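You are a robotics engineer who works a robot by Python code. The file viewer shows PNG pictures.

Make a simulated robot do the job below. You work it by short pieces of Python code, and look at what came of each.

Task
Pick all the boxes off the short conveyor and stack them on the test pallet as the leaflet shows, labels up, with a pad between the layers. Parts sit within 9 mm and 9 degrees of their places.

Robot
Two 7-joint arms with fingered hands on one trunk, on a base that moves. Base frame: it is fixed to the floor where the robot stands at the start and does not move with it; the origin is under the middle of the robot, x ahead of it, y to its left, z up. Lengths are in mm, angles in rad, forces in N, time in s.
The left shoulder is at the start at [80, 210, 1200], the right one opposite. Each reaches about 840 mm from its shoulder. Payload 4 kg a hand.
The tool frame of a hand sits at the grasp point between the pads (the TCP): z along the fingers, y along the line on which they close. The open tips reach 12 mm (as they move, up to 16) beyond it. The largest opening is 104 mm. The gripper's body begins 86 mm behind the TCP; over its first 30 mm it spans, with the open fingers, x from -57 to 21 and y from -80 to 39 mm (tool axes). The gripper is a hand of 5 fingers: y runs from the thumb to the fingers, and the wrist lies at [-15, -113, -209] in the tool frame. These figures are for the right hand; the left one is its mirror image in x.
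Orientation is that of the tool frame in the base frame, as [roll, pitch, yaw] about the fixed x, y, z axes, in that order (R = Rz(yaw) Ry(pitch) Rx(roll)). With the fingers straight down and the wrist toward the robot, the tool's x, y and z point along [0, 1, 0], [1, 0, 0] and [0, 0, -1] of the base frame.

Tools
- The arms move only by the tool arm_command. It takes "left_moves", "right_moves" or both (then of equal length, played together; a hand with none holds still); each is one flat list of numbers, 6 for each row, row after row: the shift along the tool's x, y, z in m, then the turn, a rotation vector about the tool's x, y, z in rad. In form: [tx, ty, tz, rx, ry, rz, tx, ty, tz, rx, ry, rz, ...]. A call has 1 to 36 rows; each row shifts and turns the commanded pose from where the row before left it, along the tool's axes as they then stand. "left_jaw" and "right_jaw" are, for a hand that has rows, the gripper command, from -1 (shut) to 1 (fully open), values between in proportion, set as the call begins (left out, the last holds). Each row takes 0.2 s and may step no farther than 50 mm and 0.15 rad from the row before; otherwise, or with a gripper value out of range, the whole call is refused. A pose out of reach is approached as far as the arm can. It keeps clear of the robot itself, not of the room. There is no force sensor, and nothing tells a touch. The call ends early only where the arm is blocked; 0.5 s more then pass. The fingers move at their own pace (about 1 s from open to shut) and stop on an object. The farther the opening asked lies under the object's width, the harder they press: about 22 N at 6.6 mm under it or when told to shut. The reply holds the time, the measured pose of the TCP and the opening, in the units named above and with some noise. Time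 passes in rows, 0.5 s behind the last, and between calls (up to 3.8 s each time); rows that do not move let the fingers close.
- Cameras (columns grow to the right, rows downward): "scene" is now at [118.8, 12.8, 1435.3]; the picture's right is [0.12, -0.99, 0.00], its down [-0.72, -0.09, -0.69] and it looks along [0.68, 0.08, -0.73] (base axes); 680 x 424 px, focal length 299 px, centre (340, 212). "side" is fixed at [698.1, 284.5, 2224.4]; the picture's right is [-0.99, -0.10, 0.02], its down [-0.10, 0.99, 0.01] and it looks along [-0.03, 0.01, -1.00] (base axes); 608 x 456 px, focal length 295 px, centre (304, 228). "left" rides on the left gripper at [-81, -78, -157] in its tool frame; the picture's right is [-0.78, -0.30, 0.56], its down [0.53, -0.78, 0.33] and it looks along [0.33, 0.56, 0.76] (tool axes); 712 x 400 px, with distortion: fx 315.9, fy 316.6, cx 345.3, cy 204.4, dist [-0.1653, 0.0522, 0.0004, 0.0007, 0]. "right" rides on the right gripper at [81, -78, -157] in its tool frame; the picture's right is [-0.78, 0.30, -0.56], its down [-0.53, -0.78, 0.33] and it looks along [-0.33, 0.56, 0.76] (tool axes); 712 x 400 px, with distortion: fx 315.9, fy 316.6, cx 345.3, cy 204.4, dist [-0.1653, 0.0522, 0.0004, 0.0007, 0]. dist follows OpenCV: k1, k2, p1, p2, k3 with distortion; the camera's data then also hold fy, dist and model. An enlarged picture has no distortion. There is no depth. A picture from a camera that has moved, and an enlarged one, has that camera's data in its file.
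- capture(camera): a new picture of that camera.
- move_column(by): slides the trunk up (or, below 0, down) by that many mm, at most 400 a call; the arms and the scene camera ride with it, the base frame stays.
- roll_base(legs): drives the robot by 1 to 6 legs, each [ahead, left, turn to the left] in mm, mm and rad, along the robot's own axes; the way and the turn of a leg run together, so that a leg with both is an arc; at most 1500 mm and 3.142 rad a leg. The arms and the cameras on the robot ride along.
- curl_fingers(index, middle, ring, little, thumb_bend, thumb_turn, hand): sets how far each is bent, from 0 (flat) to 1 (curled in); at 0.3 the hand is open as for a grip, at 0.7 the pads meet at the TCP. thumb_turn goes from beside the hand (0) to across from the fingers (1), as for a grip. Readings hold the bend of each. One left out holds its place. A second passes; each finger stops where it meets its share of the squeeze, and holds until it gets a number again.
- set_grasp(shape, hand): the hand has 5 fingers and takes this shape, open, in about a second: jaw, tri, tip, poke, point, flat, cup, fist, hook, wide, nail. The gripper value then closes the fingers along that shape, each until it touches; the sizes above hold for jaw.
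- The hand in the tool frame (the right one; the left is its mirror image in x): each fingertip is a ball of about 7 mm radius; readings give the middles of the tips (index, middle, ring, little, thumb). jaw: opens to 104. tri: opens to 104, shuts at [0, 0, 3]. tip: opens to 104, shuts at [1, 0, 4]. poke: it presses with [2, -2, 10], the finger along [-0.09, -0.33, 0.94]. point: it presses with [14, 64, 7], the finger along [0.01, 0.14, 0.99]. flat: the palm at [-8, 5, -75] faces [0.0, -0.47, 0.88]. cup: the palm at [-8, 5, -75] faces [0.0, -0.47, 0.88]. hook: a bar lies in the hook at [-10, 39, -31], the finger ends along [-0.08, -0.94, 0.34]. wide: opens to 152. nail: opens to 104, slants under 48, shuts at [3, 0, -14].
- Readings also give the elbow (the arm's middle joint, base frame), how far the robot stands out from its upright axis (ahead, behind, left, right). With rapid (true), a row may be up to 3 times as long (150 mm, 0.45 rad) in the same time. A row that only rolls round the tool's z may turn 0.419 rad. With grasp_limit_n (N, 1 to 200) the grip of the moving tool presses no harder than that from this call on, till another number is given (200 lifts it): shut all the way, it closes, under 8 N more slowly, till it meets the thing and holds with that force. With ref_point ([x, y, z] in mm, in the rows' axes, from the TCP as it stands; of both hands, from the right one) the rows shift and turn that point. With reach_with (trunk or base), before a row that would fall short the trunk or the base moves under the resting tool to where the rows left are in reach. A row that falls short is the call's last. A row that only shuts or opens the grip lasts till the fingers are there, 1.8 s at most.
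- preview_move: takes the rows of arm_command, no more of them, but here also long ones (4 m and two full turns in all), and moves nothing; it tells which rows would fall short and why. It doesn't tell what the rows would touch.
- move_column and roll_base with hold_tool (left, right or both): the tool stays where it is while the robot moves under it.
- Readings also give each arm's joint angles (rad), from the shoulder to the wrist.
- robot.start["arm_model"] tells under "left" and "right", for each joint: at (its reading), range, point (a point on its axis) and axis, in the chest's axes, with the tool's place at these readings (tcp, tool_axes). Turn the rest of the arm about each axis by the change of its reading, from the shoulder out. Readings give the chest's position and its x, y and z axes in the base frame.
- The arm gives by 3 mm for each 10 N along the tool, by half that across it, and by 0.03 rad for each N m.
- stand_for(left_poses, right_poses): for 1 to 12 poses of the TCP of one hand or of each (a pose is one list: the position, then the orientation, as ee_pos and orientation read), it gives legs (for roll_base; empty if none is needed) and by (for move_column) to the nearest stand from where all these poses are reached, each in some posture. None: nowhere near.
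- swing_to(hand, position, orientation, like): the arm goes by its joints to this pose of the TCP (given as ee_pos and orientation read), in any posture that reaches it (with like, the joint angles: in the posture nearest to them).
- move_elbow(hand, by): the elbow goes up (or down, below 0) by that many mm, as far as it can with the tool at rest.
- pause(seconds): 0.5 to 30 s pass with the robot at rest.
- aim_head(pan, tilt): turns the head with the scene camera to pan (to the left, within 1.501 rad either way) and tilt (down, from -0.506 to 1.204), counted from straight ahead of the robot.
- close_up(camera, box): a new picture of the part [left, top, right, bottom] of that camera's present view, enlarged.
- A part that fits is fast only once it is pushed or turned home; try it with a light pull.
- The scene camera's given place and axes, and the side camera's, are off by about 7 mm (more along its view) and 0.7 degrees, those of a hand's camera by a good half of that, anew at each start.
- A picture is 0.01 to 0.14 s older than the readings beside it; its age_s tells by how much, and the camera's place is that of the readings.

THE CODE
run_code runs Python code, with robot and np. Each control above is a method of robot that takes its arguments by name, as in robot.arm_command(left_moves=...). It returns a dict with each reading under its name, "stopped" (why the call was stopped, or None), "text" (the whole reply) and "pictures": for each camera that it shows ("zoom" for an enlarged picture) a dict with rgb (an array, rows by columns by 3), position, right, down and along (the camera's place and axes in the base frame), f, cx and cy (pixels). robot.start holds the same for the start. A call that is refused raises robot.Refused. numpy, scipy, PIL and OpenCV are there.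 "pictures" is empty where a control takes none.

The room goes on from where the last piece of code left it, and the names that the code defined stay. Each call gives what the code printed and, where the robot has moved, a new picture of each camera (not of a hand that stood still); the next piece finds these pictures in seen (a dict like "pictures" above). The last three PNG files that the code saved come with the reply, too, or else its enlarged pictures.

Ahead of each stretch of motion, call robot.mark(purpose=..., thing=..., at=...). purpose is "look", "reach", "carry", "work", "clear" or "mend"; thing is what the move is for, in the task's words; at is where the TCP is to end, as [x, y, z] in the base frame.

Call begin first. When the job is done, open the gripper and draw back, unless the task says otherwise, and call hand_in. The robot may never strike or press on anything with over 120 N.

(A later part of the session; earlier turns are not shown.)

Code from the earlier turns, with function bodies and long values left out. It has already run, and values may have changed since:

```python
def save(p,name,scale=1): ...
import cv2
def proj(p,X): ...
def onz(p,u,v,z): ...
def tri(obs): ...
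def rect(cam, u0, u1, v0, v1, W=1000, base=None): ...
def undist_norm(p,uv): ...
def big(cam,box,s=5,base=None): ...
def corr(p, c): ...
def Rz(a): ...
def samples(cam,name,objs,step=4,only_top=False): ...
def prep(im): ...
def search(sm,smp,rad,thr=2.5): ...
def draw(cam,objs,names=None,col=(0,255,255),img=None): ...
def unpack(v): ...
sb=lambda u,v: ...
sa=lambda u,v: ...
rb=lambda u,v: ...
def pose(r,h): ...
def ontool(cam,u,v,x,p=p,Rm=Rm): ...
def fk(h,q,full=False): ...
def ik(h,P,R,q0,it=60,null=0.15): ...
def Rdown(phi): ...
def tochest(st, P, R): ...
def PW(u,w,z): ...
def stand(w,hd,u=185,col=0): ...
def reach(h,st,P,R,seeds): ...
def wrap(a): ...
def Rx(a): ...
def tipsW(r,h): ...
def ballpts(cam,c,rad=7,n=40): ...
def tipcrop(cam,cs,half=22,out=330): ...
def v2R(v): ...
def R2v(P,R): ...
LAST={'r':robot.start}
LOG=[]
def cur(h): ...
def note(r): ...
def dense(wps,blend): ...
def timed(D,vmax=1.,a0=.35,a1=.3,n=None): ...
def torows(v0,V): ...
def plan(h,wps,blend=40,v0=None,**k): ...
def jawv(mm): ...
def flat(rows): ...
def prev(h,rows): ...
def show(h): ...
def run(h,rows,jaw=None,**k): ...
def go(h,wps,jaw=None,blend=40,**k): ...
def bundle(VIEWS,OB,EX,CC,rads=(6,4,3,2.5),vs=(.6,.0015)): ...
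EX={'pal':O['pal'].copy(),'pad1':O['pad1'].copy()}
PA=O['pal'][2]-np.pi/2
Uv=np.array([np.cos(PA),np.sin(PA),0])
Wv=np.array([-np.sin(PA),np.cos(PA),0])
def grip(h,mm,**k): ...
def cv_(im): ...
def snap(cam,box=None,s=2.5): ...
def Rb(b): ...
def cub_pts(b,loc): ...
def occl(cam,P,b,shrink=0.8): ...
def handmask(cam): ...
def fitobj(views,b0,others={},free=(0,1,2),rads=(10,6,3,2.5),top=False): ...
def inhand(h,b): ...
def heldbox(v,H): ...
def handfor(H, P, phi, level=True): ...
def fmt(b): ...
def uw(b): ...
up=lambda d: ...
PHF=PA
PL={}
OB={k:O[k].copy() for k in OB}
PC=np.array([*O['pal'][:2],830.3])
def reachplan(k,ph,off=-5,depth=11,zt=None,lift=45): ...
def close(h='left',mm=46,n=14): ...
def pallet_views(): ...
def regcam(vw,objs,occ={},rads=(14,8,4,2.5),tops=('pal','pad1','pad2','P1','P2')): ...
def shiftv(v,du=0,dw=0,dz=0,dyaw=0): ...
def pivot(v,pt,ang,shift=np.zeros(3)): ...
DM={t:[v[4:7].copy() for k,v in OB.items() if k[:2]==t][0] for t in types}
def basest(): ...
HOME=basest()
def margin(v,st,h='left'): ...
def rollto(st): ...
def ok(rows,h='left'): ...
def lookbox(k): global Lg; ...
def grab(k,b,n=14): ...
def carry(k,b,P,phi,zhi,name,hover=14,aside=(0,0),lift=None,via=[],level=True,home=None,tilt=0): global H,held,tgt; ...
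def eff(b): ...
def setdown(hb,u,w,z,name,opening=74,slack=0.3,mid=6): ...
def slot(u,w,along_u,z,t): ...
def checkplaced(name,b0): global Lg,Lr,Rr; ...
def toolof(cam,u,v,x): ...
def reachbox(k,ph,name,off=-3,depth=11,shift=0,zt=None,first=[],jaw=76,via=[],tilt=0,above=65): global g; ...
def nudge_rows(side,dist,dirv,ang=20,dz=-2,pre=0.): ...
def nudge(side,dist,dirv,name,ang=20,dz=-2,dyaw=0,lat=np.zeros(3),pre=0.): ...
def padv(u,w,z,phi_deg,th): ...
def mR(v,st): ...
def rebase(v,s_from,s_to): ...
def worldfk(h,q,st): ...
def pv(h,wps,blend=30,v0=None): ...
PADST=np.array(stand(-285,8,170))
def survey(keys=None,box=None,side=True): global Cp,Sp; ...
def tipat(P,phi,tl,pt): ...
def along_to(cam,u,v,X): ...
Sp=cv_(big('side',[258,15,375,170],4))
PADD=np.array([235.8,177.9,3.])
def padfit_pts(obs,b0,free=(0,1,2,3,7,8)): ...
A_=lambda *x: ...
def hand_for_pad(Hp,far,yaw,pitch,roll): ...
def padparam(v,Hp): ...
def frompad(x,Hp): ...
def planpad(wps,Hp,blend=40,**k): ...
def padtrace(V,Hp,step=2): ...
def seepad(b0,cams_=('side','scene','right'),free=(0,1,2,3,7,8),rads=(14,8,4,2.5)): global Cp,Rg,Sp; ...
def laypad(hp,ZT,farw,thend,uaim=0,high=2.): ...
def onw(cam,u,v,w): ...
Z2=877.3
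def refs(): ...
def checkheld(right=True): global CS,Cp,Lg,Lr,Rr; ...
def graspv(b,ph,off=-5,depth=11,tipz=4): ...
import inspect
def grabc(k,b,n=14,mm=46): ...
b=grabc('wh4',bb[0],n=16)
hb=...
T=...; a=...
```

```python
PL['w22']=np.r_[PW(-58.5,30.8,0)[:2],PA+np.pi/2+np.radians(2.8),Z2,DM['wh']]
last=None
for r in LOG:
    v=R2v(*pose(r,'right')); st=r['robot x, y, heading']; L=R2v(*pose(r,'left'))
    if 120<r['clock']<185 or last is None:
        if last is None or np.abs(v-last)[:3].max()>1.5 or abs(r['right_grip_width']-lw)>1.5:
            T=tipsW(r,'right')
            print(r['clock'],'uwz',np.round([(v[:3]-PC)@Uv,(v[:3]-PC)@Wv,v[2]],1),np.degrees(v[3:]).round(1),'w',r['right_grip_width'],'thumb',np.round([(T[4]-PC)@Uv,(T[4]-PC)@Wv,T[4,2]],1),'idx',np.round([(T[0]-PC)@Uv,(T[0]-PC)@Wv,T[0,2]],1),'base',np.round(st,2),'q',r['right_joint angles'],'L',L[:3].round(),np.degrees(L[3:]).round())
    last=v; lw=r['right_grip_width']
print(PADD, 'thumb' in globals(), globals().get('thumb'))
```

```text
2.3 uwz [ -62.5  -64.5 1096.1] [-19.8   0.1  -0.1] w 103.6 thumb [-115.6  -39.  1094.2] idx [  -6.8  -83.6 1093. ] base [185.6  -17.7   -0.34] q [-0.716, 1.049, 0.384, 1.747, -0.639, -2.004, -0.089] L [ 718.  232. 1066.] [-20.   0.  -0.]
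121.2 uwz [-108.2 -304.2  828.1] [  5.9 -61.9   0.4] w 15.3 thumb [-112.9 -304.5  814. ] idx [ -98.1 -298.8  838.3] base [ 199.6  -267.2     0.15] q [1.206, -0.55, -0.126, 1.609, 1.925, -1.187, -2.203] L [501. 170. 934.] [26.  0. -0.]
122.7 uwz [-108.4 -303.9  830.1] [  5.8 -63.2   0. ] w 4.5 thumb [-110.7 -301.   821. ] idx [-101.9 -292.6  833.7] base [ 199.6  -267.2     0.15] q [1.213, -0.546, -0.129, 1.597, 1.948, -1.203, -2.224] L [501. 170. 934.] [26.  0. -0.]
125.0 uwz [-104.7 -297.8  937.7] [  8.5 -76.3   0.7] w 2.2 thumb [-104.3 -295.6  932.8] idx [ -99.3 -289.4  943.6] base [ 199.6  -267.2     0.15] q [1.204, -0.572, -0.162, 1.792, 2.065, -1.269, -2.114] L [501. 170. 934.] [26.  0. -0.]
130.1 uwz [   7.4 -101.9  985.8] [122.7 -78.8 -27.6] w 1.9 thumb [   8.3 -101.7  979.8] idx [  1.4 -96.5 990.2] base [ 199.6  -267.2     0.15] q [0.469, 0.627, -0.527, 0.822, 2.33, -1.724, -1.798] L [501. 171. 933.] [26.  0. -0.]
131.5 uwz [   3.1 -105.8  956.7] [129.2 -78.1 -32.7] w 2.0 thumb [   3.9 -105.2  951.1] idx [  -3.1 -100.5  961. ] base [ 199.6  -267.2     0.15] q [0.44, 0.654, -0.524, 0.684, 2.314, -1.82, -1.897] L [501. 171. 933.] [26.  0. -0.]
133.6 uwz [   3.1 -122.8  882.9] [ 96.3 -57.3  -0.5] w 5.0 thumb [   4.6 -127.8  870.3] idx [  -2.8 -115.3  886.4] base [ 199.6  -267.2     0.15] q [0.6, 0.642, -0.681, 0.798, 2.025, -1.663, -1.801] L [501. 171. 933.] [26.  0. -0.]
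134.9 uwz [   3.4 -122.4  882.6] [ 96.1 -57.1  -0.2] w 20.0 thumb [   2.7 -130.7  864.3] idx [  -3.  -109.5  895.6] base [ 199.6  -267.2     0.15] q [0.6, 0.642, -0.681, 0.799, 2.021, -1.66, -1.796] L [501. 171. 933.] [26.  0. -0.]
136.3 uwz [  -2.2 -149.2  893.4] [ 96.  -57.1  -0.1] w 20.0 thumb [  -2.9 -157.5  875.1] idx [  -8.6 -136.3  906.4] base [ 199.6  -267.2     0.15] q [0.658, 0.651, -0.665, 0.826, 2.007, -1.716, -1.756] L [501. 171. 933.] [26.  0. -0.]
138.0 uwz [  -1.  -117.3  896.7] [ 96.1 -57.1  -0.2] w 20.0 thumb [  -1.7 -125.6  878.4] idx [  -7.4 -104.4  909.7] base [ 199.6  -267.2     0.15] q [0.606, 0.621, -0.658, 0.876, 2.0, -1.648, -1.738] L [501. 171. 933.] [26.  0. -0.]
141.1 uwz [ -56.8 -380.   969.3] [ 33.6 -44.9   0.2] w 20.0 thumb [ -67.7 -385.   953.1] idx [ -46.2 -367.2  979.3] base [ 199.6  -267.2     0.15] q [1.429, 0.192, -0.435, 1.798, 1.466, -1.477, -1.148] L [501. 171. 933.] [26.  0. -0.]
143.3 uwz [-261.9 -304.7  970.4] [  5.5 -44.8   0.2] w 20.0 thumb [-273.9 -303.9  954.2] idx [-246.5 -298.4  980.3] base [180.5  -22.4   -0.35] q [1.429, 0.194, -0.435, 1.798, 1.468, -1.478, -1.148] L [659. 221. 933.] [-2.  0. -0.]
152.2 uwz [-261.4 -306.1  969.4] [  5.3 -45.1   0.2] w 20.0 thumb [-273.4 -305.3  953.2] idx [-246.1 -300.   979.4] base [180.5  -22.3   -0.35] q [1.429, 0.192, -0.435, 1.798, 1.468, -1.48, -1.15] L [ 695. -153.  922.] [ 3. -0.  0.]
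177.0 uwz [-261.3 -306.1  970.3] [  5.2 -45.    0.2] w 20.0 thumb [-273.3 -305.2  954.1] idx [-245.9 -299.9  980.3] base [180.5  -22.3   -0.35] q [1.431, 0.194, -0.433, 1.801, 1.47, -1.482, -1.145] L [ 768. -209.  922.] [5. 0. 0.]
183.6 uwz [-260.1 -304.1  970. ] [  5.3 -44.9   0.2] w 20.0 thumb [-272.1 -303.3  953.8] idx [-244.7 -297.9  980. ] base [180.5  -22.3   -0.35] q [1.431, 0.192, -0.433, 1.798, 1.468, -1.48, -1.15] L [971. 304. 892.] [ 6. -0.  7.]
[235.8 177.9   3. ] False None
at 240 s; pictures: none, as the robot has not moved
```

```python
for r in LOG:
    v=R2v(*pose(r,'right')); st=r['robot x, y, heading']; L=R2v(*pose(r,'left'))
    if 100<r['clock']<126:
            T=tipsW(r,'right')
            print(r['clock'],'uwz',np.round([(v[:3]-PC)@Uv,(v[:3]-PC)@Wv,v[2]],1),np.degrees(v[3:]).round(1),'w',r['right_grip_width'],'thumb',np.round([(T[4]-PC)@Uv,(T[4]-PC)@Wv,T[4,2]],1),np.array(r['right_fingertips'])[[0,1,4]].tolist(),'base',np.round(st,2),'L',L[:3].round(),np.degrees(L[3:]).round(),r['left_joint angles'])
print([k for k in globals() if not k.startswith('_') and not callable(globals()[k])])
Rg=cv_(big('right',[120,150,360,380],4)); b,n,f=fitobj([Rg],EX['pad2'],free=(0,1,2),rads=(8,4,2.5),top=True); print(uw(b),n,f)
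save(draw(Rg,{'p':b}),'a.png')
Cp=cv_(big('scene',[380,180,540,320],5)); save(Cp,'b.png')
```

```text
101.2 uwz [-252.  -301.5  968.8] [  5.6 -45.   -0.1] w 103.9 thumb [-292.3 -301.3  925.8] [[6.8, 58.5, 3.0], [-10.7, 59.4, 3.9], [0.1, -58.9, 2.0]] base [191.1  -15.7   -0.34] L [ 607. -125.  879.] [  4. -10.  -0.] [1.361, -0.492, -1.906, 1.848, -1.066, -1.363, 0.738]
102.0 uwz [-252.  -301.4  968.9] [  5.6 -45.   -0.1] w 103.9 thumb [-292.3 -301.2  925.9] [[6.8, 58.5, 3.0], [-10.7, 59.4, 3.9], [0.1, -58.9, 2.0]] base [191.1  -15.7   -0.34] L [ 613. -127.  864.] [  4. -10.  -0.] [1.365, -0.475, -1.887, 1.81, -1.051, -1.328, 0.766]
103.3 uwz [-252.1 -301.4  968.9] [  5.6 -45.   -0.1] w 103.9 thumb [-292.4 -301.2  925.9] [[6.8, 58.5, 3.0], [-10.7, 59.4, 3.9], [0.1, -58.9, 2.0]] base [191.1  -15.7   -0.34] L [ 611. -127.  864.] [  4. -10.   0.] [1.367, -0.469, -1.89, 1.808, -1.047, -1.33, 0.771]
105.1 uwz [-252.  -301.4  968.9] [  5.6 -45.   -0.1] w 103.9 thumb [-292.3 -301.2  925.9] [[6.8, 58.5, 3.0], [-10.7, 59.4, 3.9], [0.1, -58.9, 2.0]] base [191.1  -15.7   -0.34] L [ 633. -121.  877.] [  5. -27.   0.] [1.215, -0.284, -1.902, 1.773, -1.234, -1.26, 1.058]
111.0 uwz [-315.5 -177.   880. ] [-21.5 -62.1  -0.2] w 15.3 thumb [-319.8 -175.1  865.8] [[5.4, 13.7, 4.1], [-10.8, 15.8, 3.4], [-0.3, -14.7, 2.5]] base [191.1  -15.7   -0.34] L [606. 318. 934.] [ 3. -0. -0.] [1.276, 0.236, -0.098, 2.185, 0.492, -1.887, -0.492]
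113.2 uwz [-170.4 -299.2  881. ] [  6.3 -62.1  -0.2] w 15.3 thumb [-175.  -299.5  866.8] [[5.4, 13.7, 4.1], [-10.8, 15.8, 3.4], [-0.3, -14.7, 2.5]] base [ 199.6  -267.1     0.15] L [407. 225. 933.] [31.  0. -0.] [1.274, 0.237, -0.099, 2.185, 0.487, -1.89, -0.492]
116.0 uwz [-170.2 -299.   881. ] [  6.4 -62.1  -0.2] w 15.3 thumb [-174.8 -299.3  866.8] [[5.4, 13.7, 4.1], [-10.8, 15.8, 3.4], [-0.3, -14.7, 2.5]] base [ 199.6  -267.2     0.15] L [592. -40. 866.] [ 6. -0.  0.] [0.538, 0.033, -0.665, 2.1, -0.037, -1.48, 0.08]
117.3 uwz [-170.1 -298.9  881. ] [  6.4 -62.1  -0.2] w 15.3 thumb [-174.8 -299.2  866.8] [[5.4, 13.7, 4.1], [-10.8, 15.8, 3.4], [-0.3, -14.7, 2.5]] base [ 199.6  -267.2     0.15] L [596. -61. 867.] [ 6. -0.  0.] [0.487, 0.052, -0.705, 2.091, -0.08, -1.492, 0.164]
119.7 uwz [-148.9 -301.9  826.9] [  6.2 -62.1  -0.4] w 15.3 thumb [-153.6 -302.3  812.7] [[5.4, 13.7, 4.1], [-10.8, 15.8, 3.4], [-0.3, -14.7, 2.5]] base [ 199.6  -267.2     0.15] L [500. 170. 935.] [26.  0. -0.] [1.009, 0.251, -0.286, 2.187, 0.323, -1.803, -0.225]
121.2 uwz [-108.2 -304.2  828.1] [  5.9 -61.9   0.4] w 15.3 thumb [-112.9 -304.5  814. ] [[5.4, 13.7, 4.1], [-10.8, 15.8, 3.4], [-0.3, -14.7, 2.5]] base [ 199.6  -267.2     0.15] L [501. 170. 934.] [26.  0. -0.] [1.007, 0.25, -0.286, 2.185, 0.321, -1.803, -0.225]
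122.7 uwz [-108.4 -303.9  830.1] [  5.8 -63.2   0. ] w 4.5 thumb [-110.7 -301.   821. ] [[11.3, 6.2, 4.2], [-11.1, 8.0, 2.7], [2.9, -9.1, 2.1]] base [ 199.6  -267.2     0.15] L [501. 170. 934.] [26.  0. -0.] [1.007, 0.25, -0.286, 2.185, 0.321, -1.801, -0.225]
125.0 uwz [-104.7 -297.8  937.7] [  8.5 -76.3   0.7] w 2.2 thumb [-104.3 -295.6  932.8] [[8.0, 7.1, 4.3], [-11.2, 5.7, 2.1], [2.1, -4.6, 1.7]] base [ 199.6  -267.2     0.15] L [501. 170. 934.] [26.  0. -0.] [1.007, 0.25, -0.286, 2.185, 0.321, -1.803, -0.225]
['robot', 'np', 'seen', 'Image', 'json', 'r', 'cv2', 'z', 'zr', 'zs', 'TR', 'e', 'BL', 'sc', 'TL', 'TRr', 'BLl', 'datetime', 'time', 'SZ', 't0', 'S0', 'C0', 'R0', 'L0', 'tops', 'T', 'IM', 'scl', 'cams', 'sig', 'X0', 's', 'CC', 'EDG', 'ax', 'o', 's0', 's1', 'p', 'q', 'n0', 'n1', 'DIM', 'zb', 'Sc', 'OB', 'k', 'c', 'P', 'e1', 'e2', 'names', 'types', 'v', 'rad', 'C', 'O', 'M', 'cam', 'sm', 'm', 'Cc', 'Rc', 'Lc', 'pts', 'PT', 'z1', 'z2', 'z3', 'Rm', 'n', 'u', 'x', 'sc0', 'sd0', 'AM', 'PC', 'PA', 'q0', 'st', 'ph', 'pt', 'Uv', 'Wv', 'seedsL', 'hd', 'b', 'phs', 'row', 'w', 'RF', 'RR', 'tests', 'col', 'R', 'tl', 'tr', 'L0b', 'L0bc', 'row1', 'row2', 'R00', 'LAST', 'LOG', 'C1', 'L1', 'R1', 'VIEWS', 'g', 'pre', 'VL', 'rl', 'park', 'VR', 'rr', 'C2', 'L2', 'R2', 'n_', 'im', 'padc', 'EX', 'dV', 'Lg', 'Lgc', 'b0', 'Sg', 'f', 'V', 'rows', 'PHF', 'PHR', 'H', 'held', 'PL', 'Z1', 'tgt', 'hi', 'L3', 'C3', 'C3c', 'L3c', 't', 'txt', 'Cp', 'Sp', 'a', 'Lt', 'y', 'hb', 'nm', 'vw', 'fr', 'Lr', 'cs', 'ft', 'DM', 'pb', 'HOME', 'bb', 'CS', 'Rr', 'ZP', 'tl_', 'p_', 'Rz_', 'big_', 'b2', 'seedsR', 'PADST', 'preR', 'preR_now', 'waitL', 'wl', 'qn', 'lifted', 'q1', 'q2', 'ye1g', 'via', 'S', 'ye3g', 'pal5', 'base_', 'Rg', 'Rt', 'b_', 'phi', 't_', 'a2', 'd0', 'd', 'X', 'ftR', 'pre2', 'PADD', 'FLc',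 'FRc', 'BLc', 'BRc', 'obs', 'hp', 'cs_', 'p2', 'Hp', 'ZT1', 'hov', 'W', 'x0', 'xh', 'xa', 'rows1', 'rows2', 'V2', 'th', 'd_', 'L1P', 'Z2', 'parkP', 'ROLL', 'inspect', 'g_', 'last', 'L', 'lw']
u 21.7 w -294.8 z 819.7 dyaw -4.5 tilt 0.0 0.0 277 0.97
at 240 s; pictures: a.png, b.png
```

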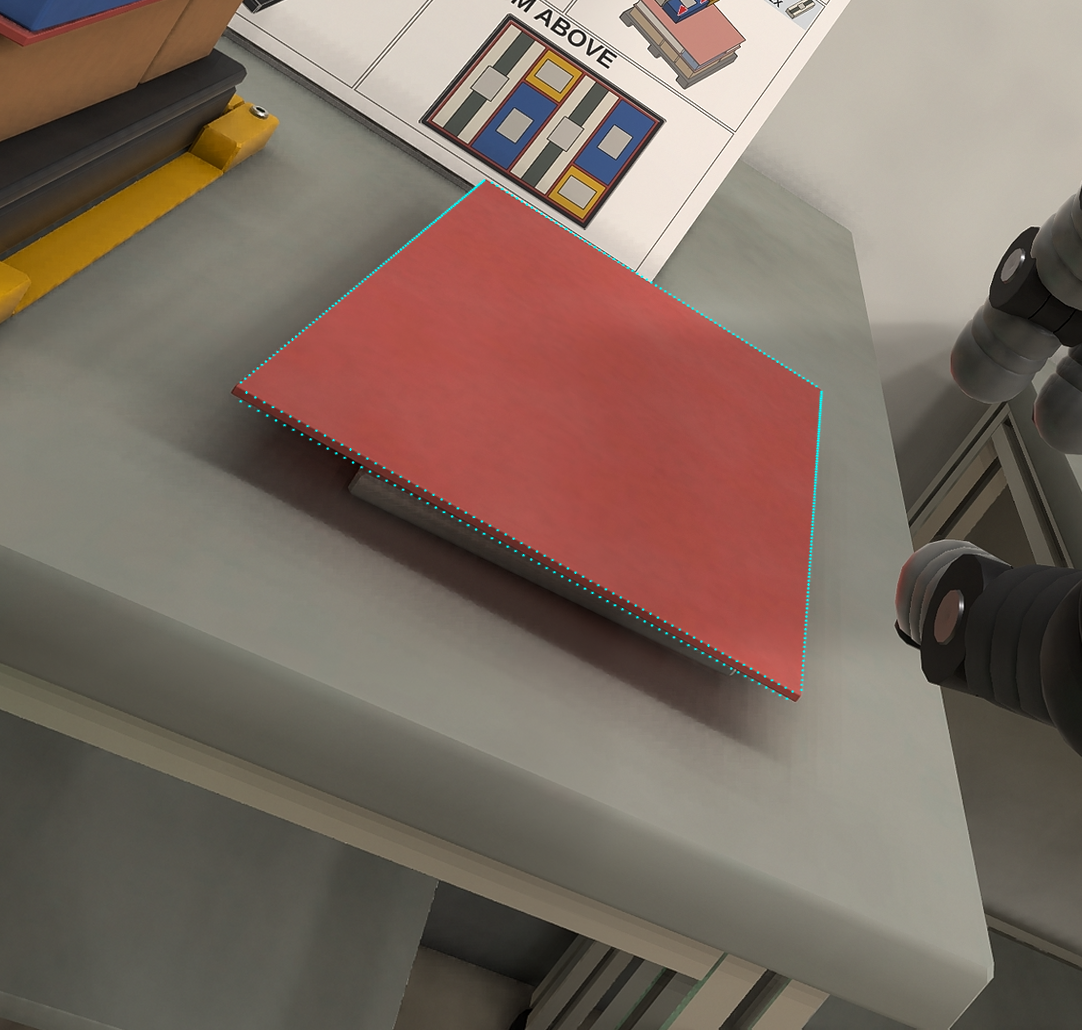

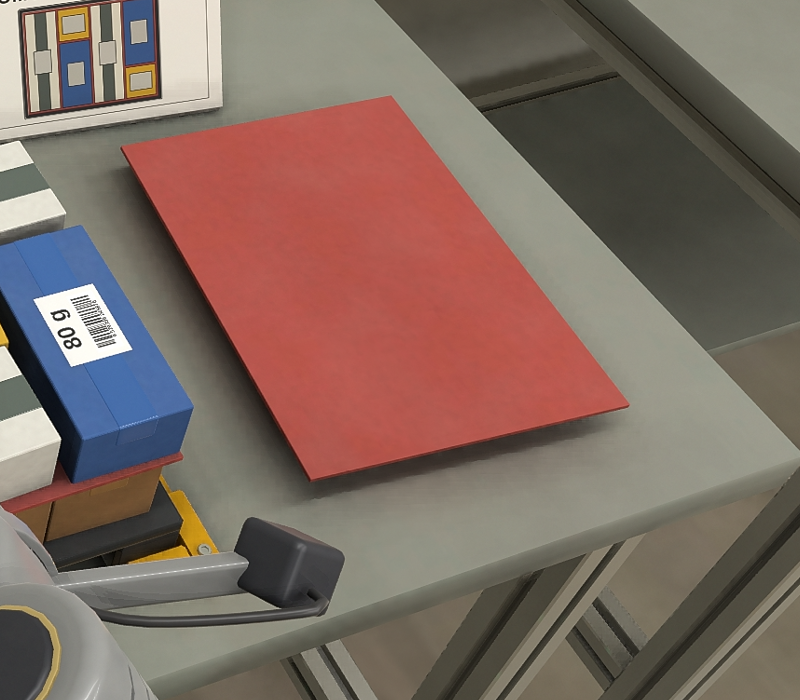

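```python
Rt=big('right',[300,200,480,370],5)
im=np.clip((Rt['rgb']/255.)**.6*255,0,255).astype(np.uint8)
P,R=pose(LAST['r'],'right')
for y in range(-70,1,10):
    for z in range(-90,11,10):
        q=proj(Rt,[P+R@[0,y,z]])[0]; cv2.circle(im,(int(q[0]),int(q[1])),2,(0,255,255) if (y%20 or z%20) else (255,0,0),-1)
        if y%20==0 and z%20==0: cv2.putText(im,f'{y},{z}',(int(q[0])+3,int(q[1])-3),0,.4,(255,255,0),1)
save(im,'a.png'); print(im.shape,LAST['r']['right_fingertips'],Rt['f'])
```

```text
(912, 963, 3) [[6.3, 17.9, 3.8], [-10.5, 17.1, 4.2], [-27.0, 19.6, 0.3], [-42.8, 20.8, -11.8], [0.7, -19.9, 3.0]] 1579.5
at 240 s; pictures: a.png
```

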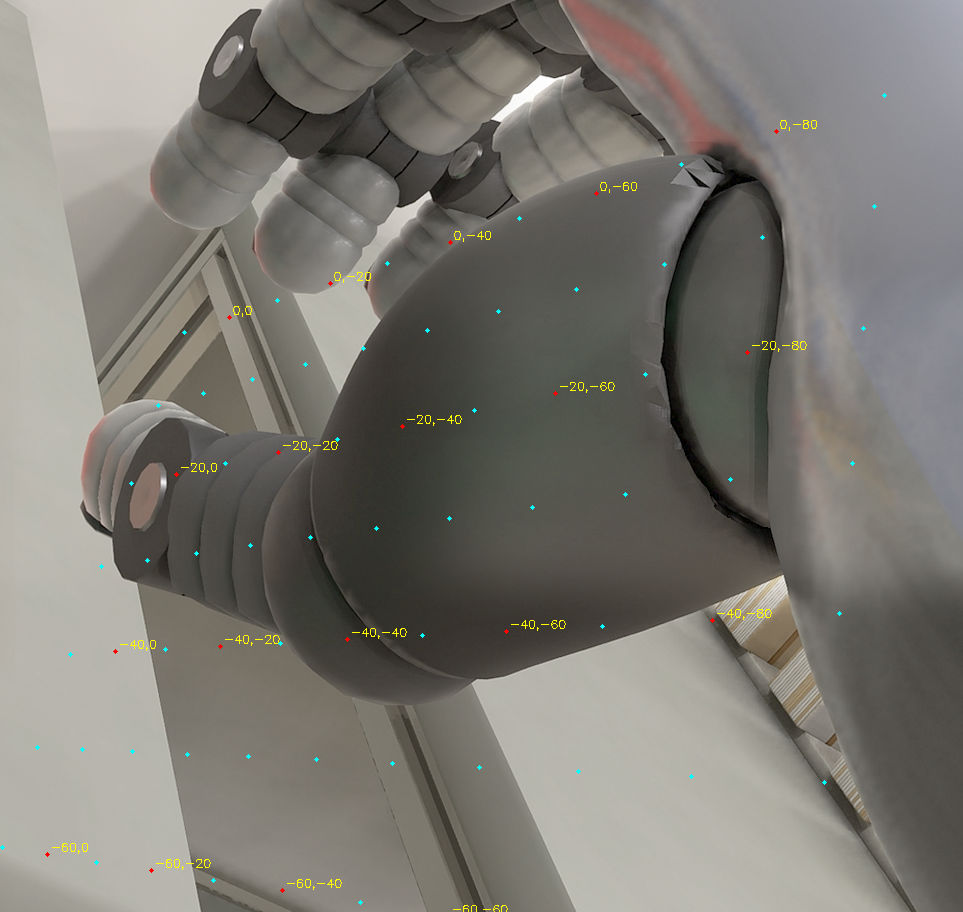

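```python
b=OB['ye4']; gY=graspv(b,wrap(b[2]-np.pi/2),-3,11); print(gY)
for s in (400,440,480,520):
    st=HOME+np.r_[s*Wv[:2],0,0]; print(s,st[:2].round(),round(margin(gY,st),2),round(margin(gY+up(65),st),2))
SH=460; stY=HOME+np.r_[SH*Wv[:2],0,0]
waitL=rebase(gY+up(75),stY,basest()); print('waitL',waitL, rebase(waitL,basest(),PADST))
c=cur('left'); a=shiftv(c,-9,0,8); a2=shiftv(c,-14,10,50); a2[4]=np.radians(-18)
via=np.r_[680,40,965,waitL[3],np.radians(-6),0]
VL,rl=plan('left',[a,a2,via,waitL],blend=[8,30,120]); ok(rl)
p2=EX['pad2']; E2=cub_pts(p2,[-.5,0,0])[0]; print('edge',(E2-PC)@Uv,(E2-PC)@Wv, np.degrees(p2[2]))
preR=padv(-172,-283,880,-4.4,30); preR_now=rebase(preR,PADST,basest()); print(preR_now)
VR,rr=plan('right',[preR_now],n=len(rl)); print(len(rl),len(rr)); ok(rr,'right')
print(robot.preview_move(left_moves=flat(rl),right_moves=flat(rr))['text'])
```

```text
[893.074 826.283 826.629   0.092   0.      0.   ]
400 [145. 380.] 0.24 0.44
440 [141. 420.] 0.43 0.59
480 [137. 460.] 0.56 0.69
520 [133. 500.] 0.64 0.76
waitL [939.604 365.259 901.629   0.091   0.      0.   ] [685.523 426.062 901.629   0.576   0.      0.   ]
18 rows: every row is in reach
edge -98.32792972194147 -285.93017517343645 1.3553799060466145
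[ 403.673 -368.728  880.      -0.461   -1.047    0.   ]
18 18
18 rows: every row is in reach
every row is in reach
left fingertips at the last pose, as now bent (base frame): [[974.0, 364.0, 898.0], [971.0, 381.0, 898.0], [970.0, 397.0, 902.0], [972.0, 412.0, 915.0], [900.0, 363.0, 898.0]]
right fingertips at the last pose, as now bent (base frame): [[419.0, -369.0, 893.0], [412.0, -384.0, 893.0], [402.0, -397.0, 896.0], [386.0, -407.0, 903.0], [399.0, -366.0, 861.0]]
at 240 s; pictures: scene, side
```

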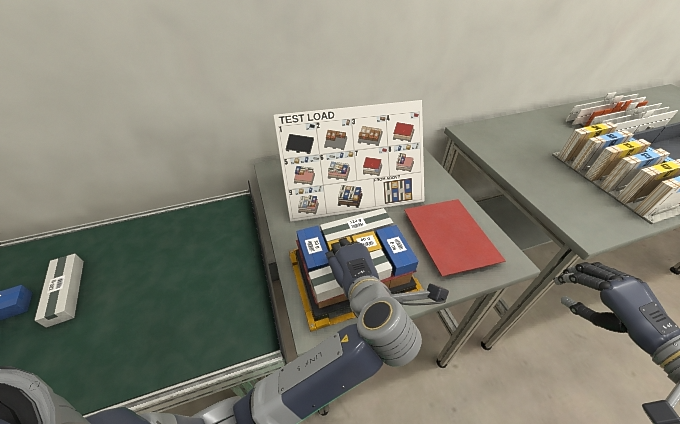

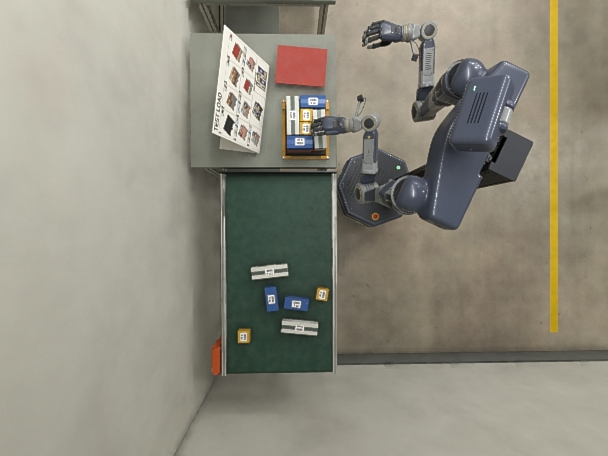

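```python
robot.mark(purpose='reach',thing='second pad',at=list(map(float,PW(-80,-287,827))))
r=note(robot.arm_command(left_moves=flat(rl),right_moves=flat(rr))); show('left'); show('right')
if not r.get('stopped'):
    rollto(PADST); show('right'); T=tipsW(LAST['r'],'right'); print(np.c_[(T-PC)@Uv,(T-PC)@Wv,T[:,2]].round(1))
```

```text
left t 244.5 [938.1 365.5 901.7] [ 5.34 -0.15 -0.23] w 58.2 q [0.724, 1.035, 0.117, 0.749, 0.138, -1.173, -0.387] elb [562.4, 240.8, 1032.9]
right t 244.5 [ 403.9 -368.7  881.8] [-26.25 -59.62  -0.11] w 20.0 q [1.552, -0.853, -0.016, 1.909, 1.735, -1.499, -2.1] elb [265.5, -19.2, 1017.3]
base [ 198.1   -264.4      0.141    1.6  ]
right t 246.9 [ 556.9 -468.   881.2] [  1.89 -59.74  -0.11] w 20.0 q [1.552, -0.852, -0.016, 1.908, 1.735, -1.497, -2.101] elb [267.0, -224.3, 1019.5]
[[-155.1 -272.9  894.7]
 [-156.4 -289.6  893.9]
 [-159.6 -305.9  898. ]
 [-170.5 -321.   905.2]
 [-175.2 -277.1  862.5]]
at 247 s; pictures: scene, right, left, side
```

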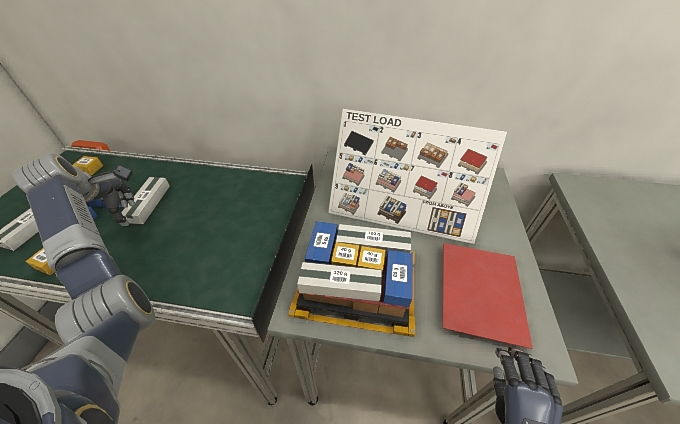

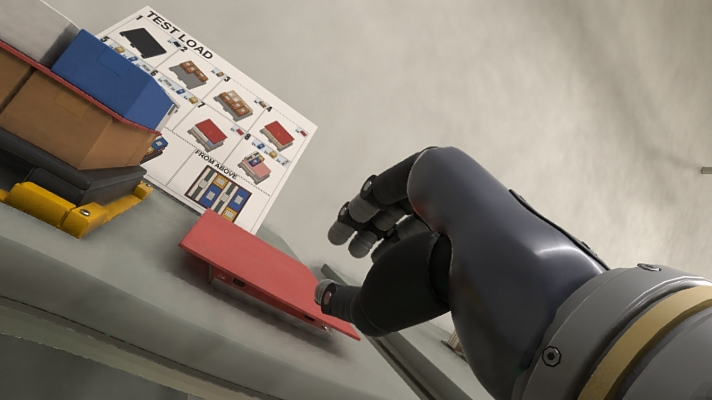

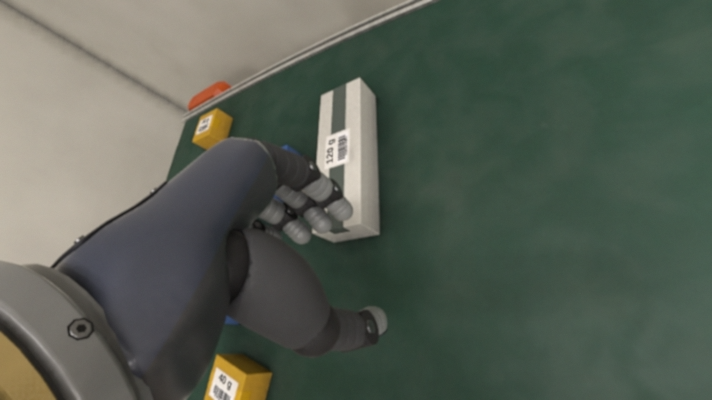

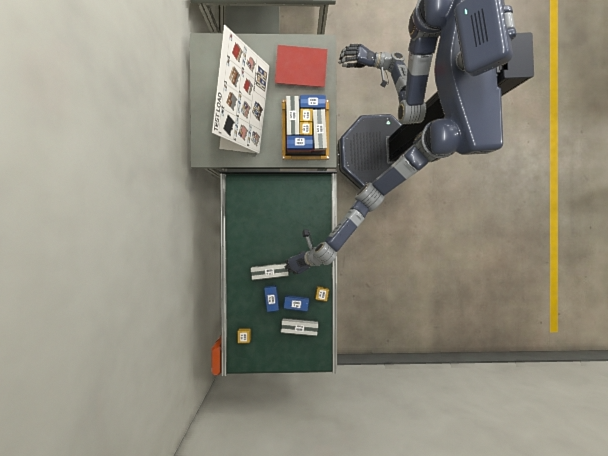

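```python
import copy
PLs=copy.deepcopy(PL)
survey(['y21','b21','w21','y22','b22','w22'])
Rg=cv_(big('right',[0,20,420,380],3))
Rr,cs=regcam(Rg,refs(),rads=(9,5,3,2.5))
b,n,f=fitobj([Rg],EX['pad2'],free=(0,1,2,3),rads=(8,4,2.5),top=True); print('pad by raw right cam',uw(b),n,f)
save(draw(Rr,refs()),'a.png',.8)
```

```text
cam shift uw 0.1 -0.3 0.3 [-0.02  0.03 -0.05] 379 0.96
y21 u 2.9 w 28.9 z 877.3 dyaw -1.0 210 0.76
b21 u 29.8 w 87.8 z 877.3 dyaw 0.1 331 0.95
w21 u 60.4 w -29.1 z 877.3 dyaw 1.1 324 0.98
y22 u 0.5 w -29.8 z 877.3 dyaw -2.5 174 0.89
b22 u -29.3 w -90.9 z 877.3 dyaw -0.5 341 0.93
w22 u -59.0 w 30.6 z 877.3 dyaw 2.7 482 0.91
cam shift uw -2.8 -1.1 2.7 [-0.12  0.54 -0.03] 631 0.73
pad by raw right cam u 14.7 w -293.2 z 821.7 dyaw -4.3 tilt 0.0 0.0 258 0.67
at 247 s; pictures: b.png, c.png, a.png
```

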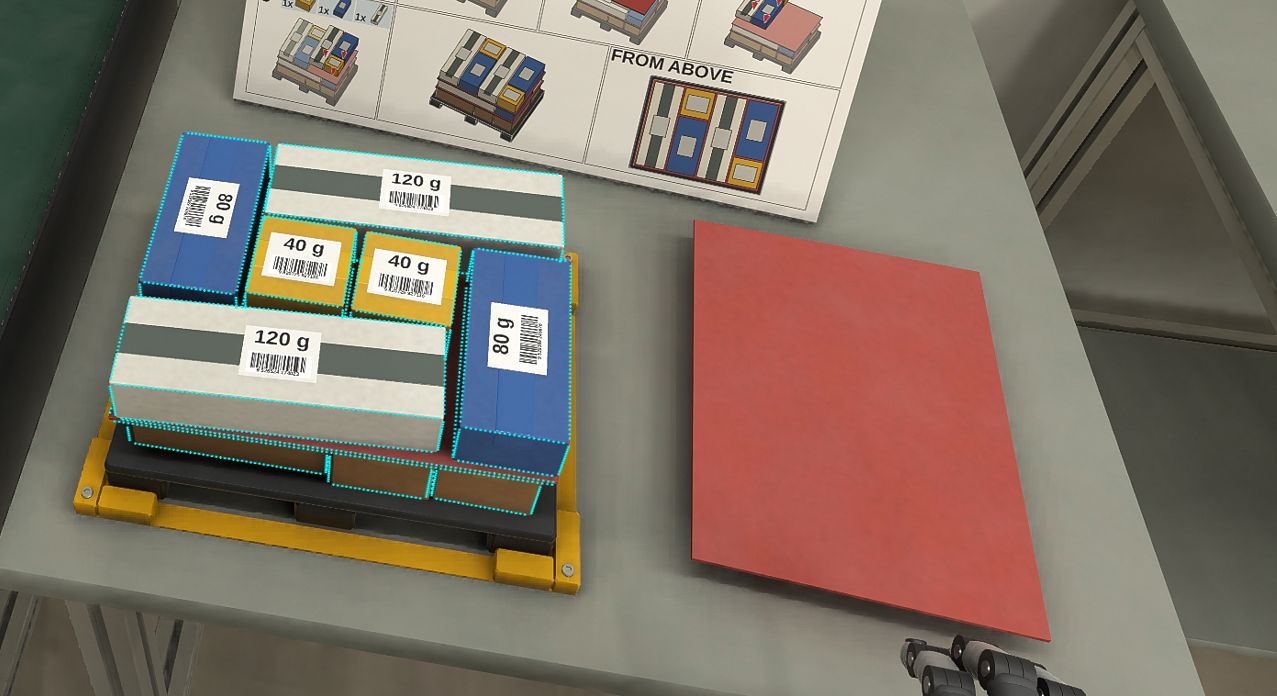

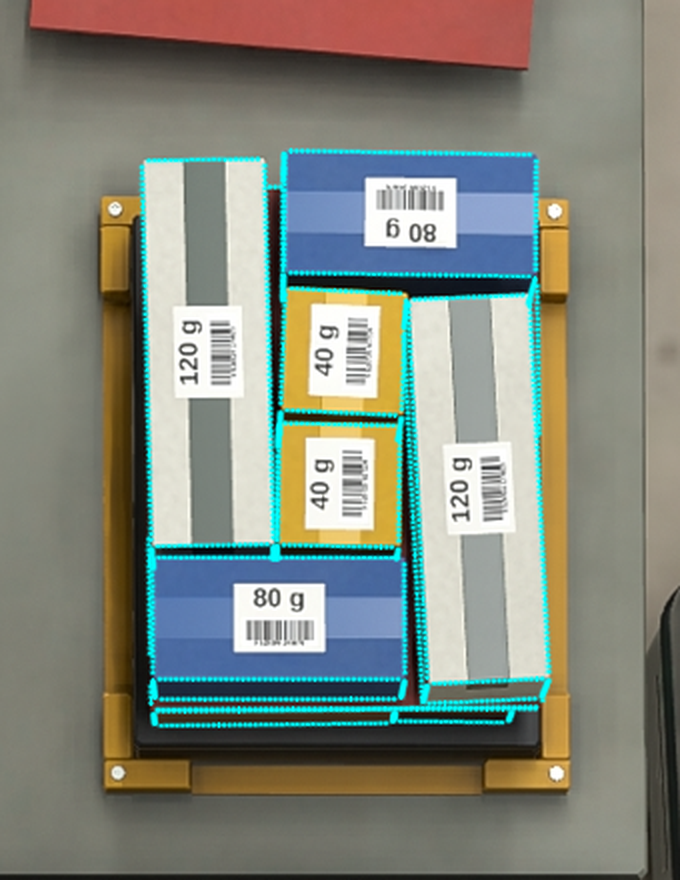

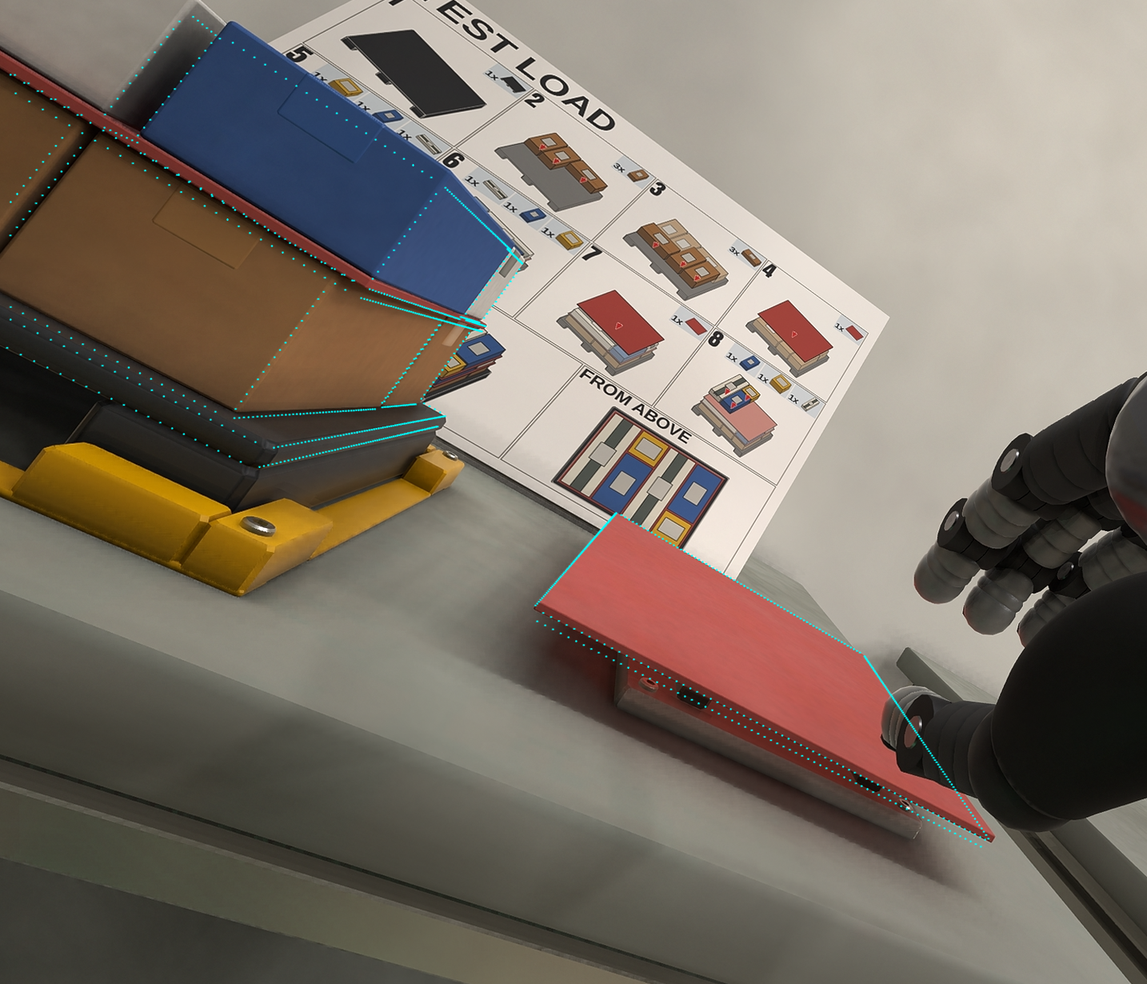

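```python
Z_=cv_(big('right',[160,190,385,350],5))
im=np.clip((Z_['rgb']/255.)**.65*255,0,255).astype(np.uint8)
for loc in ([-.5,.5,1],[-.5,-.5,1],[.5,.5,1],[.5,-.5,1],[-.5,.5,0],[-.5,-.5,0]):
    q=proj(Z_,cub_pts(EX['pad2'],loc))[0]; print(loc,q.round(1)); cv2.circle(im,(int(q[0]),int(q[1])),3,(0,255,255),1)
save(im,'a.png'); print(im.shape)
```

```text
[-0.5, 0.5, 1] [141.6 299.6]
[-0.5, -0.5, 1] [1104.3  790.3]
[0.5, 0.5, 1] [308.3 101.6]
[0.5, -0.5, 1] [826.3 398.3]
[-0.5, 0.5, 0] [129.1 317.8]
[-0.5, -0.5, 0] [1095.3  805.2]
(872, 1222, 3)
at 247 s; pictures: a.png
```

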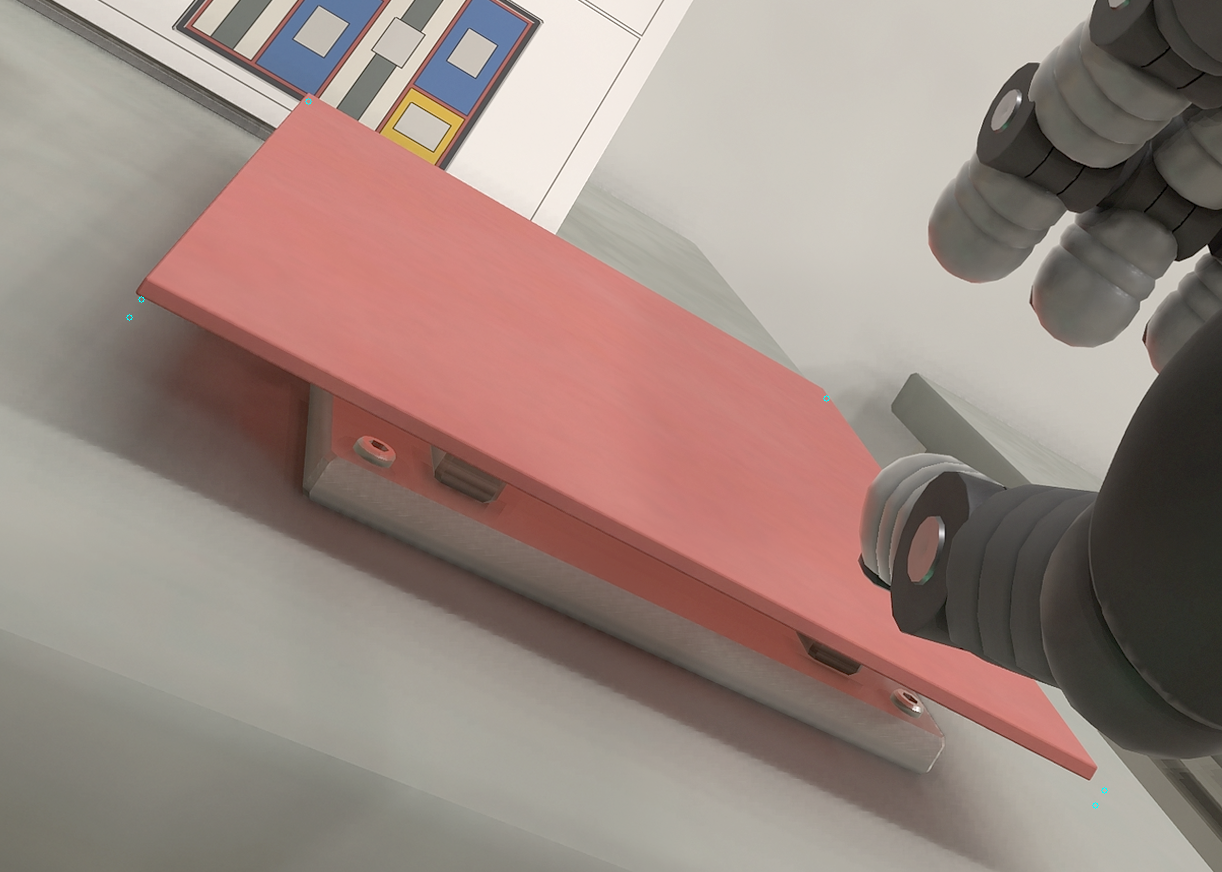

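```python
obs=[(Z_,[-.5,.5,1],[147,277.5]),(Z_,[-.5,.5,0],[135.5,294]),(Z_,[-.5,-.5,1],[1097.5,766]),(Z_,[-.5,-.5,0],[1089.5,780.5]),(Z_,[.5,.5,1],[308,93]),(Z_,[.5,-.5,1],[825,390])]
pr,e=padfit_pts(obs,np.r_[EX['pad2'],0,0],free=(0,1,2,3)); print('right cam',uw(pr),e)
pr2,e=padfit_pts(obs,np.r_[EX['pad2'],0,0]); print('right cam 6dof',uw(pr2),e)
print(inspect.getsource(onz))
for zt in (799.5,801,802.5):
    A=np.array([onz(Z_,[310,499],zt),onz(Z_,[927,773],zt)]).reshape(2,3); print(zt,np.c_[(A-PC)@Uv,(A-PC)@Wv].round(1),np.linalg.norm(A[0]-A[1]))
Sp=cv_(big('side',[262,30,345,100],5)); ps,n,f=fitobj([Sp,cv_(big('scene',[420,220,560,370],4))],EX['pad2'],free=(0,1,2,3),rads=(8,4,2.5),top=True); print('fixed cams',uw(ps),n,f)
# where the thumb ball is seen, against its reading
T=tipsW(LAST['r'],'right'); print(proj(Z_,T[[0,1,4]]).round(1), np.linalg.norm(T[[0,1,4]]-Z_['position'],axis=1))
```

```text
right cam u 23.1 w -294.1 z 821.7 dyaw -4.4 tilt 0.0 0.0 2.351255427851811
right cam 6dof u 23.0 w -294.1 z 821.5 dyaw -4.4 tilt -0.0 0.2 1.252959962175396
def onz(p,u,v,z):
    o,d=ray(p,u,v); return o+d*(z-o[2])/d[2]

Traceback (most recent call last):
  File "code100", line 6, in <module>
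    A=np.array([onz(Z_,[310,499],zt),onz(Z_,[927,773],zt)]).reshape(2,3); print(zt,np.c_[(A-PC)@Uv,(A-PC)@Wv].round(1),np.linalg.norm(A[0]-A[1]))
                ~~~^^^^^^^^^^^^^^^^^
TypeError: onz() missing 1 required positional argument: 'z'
at 247 s; pictures: none, as the robot has not moved
```

```python
for zt in (799.5,801,802.5):
    A=np.array([onz(Z_,310,499,zt),onz(Z_,927,773,zt)]).reshape(2,3); print(zt,np.c_[(A-PC)@Uv,(A-PC)@Wv].round(1),np.linalg.norm(A[0]-A[1]))
Sp=cv_(big('side',[262,30,345,100],5)); ps,n,f=fitobj([Sp,cv_(big('scene',[420,220,560,370],4))],EX['pad2'],free=(0,1,2,3),rads=(8,4,2.5),top=True); print('fixed cams',uw(ps),n,f)
T=tipsW(LAST['r'],'right'); print(proj(Z_,T[[0,1,4]]).round(1), np.linalg.norm(T[[0,1,4]]-Z_['position'],axis=1))
print(Z_['position'],Z_['f'])
# table edge line from right cam and scene
Rg=cv_(big('right',[0,200,420,400],2.5)); save(Rg,'a.png')
```

```text
799.5 [[ -69.7 -236.5]
 [ -67.6 -366.2]] 129.73825807845515
801 [[ -74.  -235.7]
 [ -71.9 -363.4]] 127.69305232776243
802.5 [[ -78.2 -234.9]
 [ -76.1 -360.5]] 125.64784657706973
fixed cams u 19.7 w -294.2 z 819.6 dyaw -4.4 tilt 0.0 0.0 552 1.0
[[ 991.3  233.1]
 [1088.5  303.4]
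 [ 932.2  530.6]] [201.736 208.512 188.685]
[ 379.46  -392.228  894.653] 1579.5
at 247 s; pictures: a.png
```

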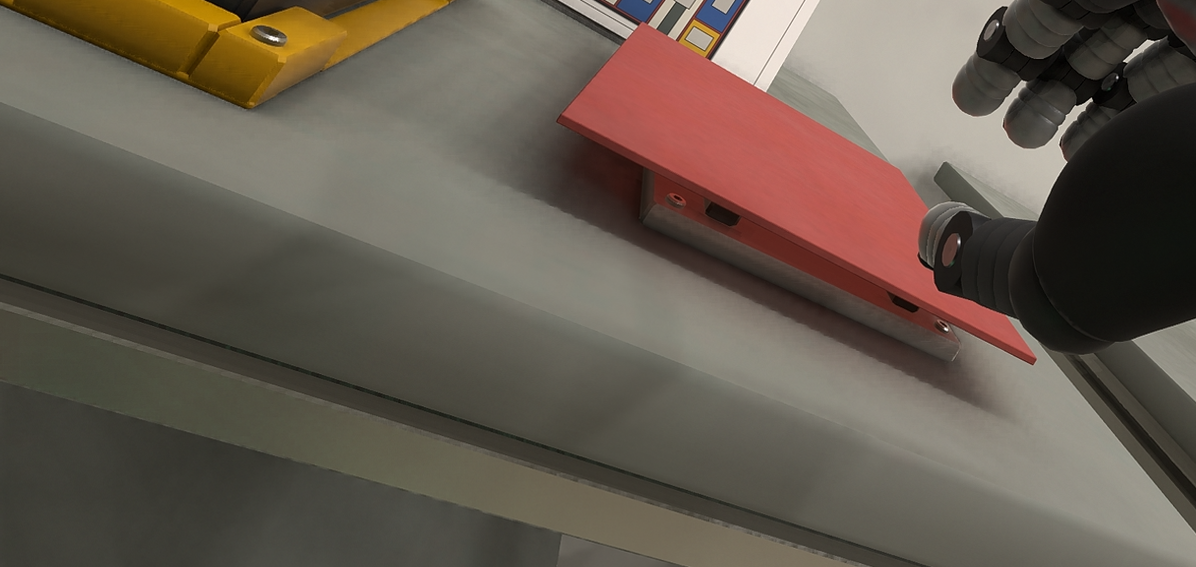

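```python
th_=np.array(LAST['r']['right_fingertips'][4]); PH2=np.degrees(PA)-4.4
def thumbpose(u,z,w=None,th=30):
    w=-285.2-(u+94.4)*np.tan(np.radians(4.4)) if w is None else w
    return tipat(PW(u,w,z),PH2,th-90,th_)
t=thumbpose(-112,810.3); m=thumbpose(-140,814)
V,rows=plan('right',[m,t],blend=25,a1=.18)
if ok(rows,'right'):
    robot.mark(purpose='reach',thing='second pad',at=list(map(float,thumbpose(-82,809.6)[:3])))
    run('right',rows); show('right'); print(cur('right')-t); T=tipsW(LAST['r'],'right'); print(np.c_[(T-PC)@Uv,(T-PC)@Wv,T[:,2]].round(1))
    Z_=cv_(big('right',[170,150,420,370],4.5)); im=np.clip((Z_['rgb']/255.)**.65*255,0,255).astype(np.uint8)
    for loc in ([-.5,.5,1],[-.5,-.5,1],[.5,.5,1],[.5,-.5,1],[-.5,.5,0],[-.5,-.5,0]):
        q=proj(Z_,cub_pts(pr,loc))[0]; print(loc,q.round(1)); cv2.circle(im,(int(q[0]),int(q[1])),3,(0,255,255),1)
    for q in proj(Z_,T): cv2.circle(im,(int(q[0]),int(q[1])),3,(255,255,0),1)
    save(im,'a.png')
```

```text
6 rows: every row is in reach
right t 248.5 [ 617.9 -469.   828.9] [  1.27 -60.02   0.  ] w 20.0 q [1.564, -0.707, -0.243, 1.656, 1.733, -1.3, -2.243] elb [274.6, -255.5, 988.8]
[-2.501 -0.582 -0.134 -0.002 -0.     0.   ]
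[[ -94.6 -280.1  842.5]
 [ -95.9 -296.9  841.6]
 [ -99.4 -313.1  845.7]
 [-110.5 -328.1  852.8]
 [-114.5 -284.2  810.2]]
[-0.5, 0.5, 1] [225.4 180.5]
[-0.5, -0.5, 1] [1247.3  786. ]
[0.5, 0.5, 1] [303.3 138. ]
[0.5, -0.5, 1] [814.1 452.3]
[-0.5, 0.5, 0] [211.  201.4]
[-0.5, -0.5, 0] [1237.9  802.3]
at 249 s; pictures: scene, right, side, a.png
```

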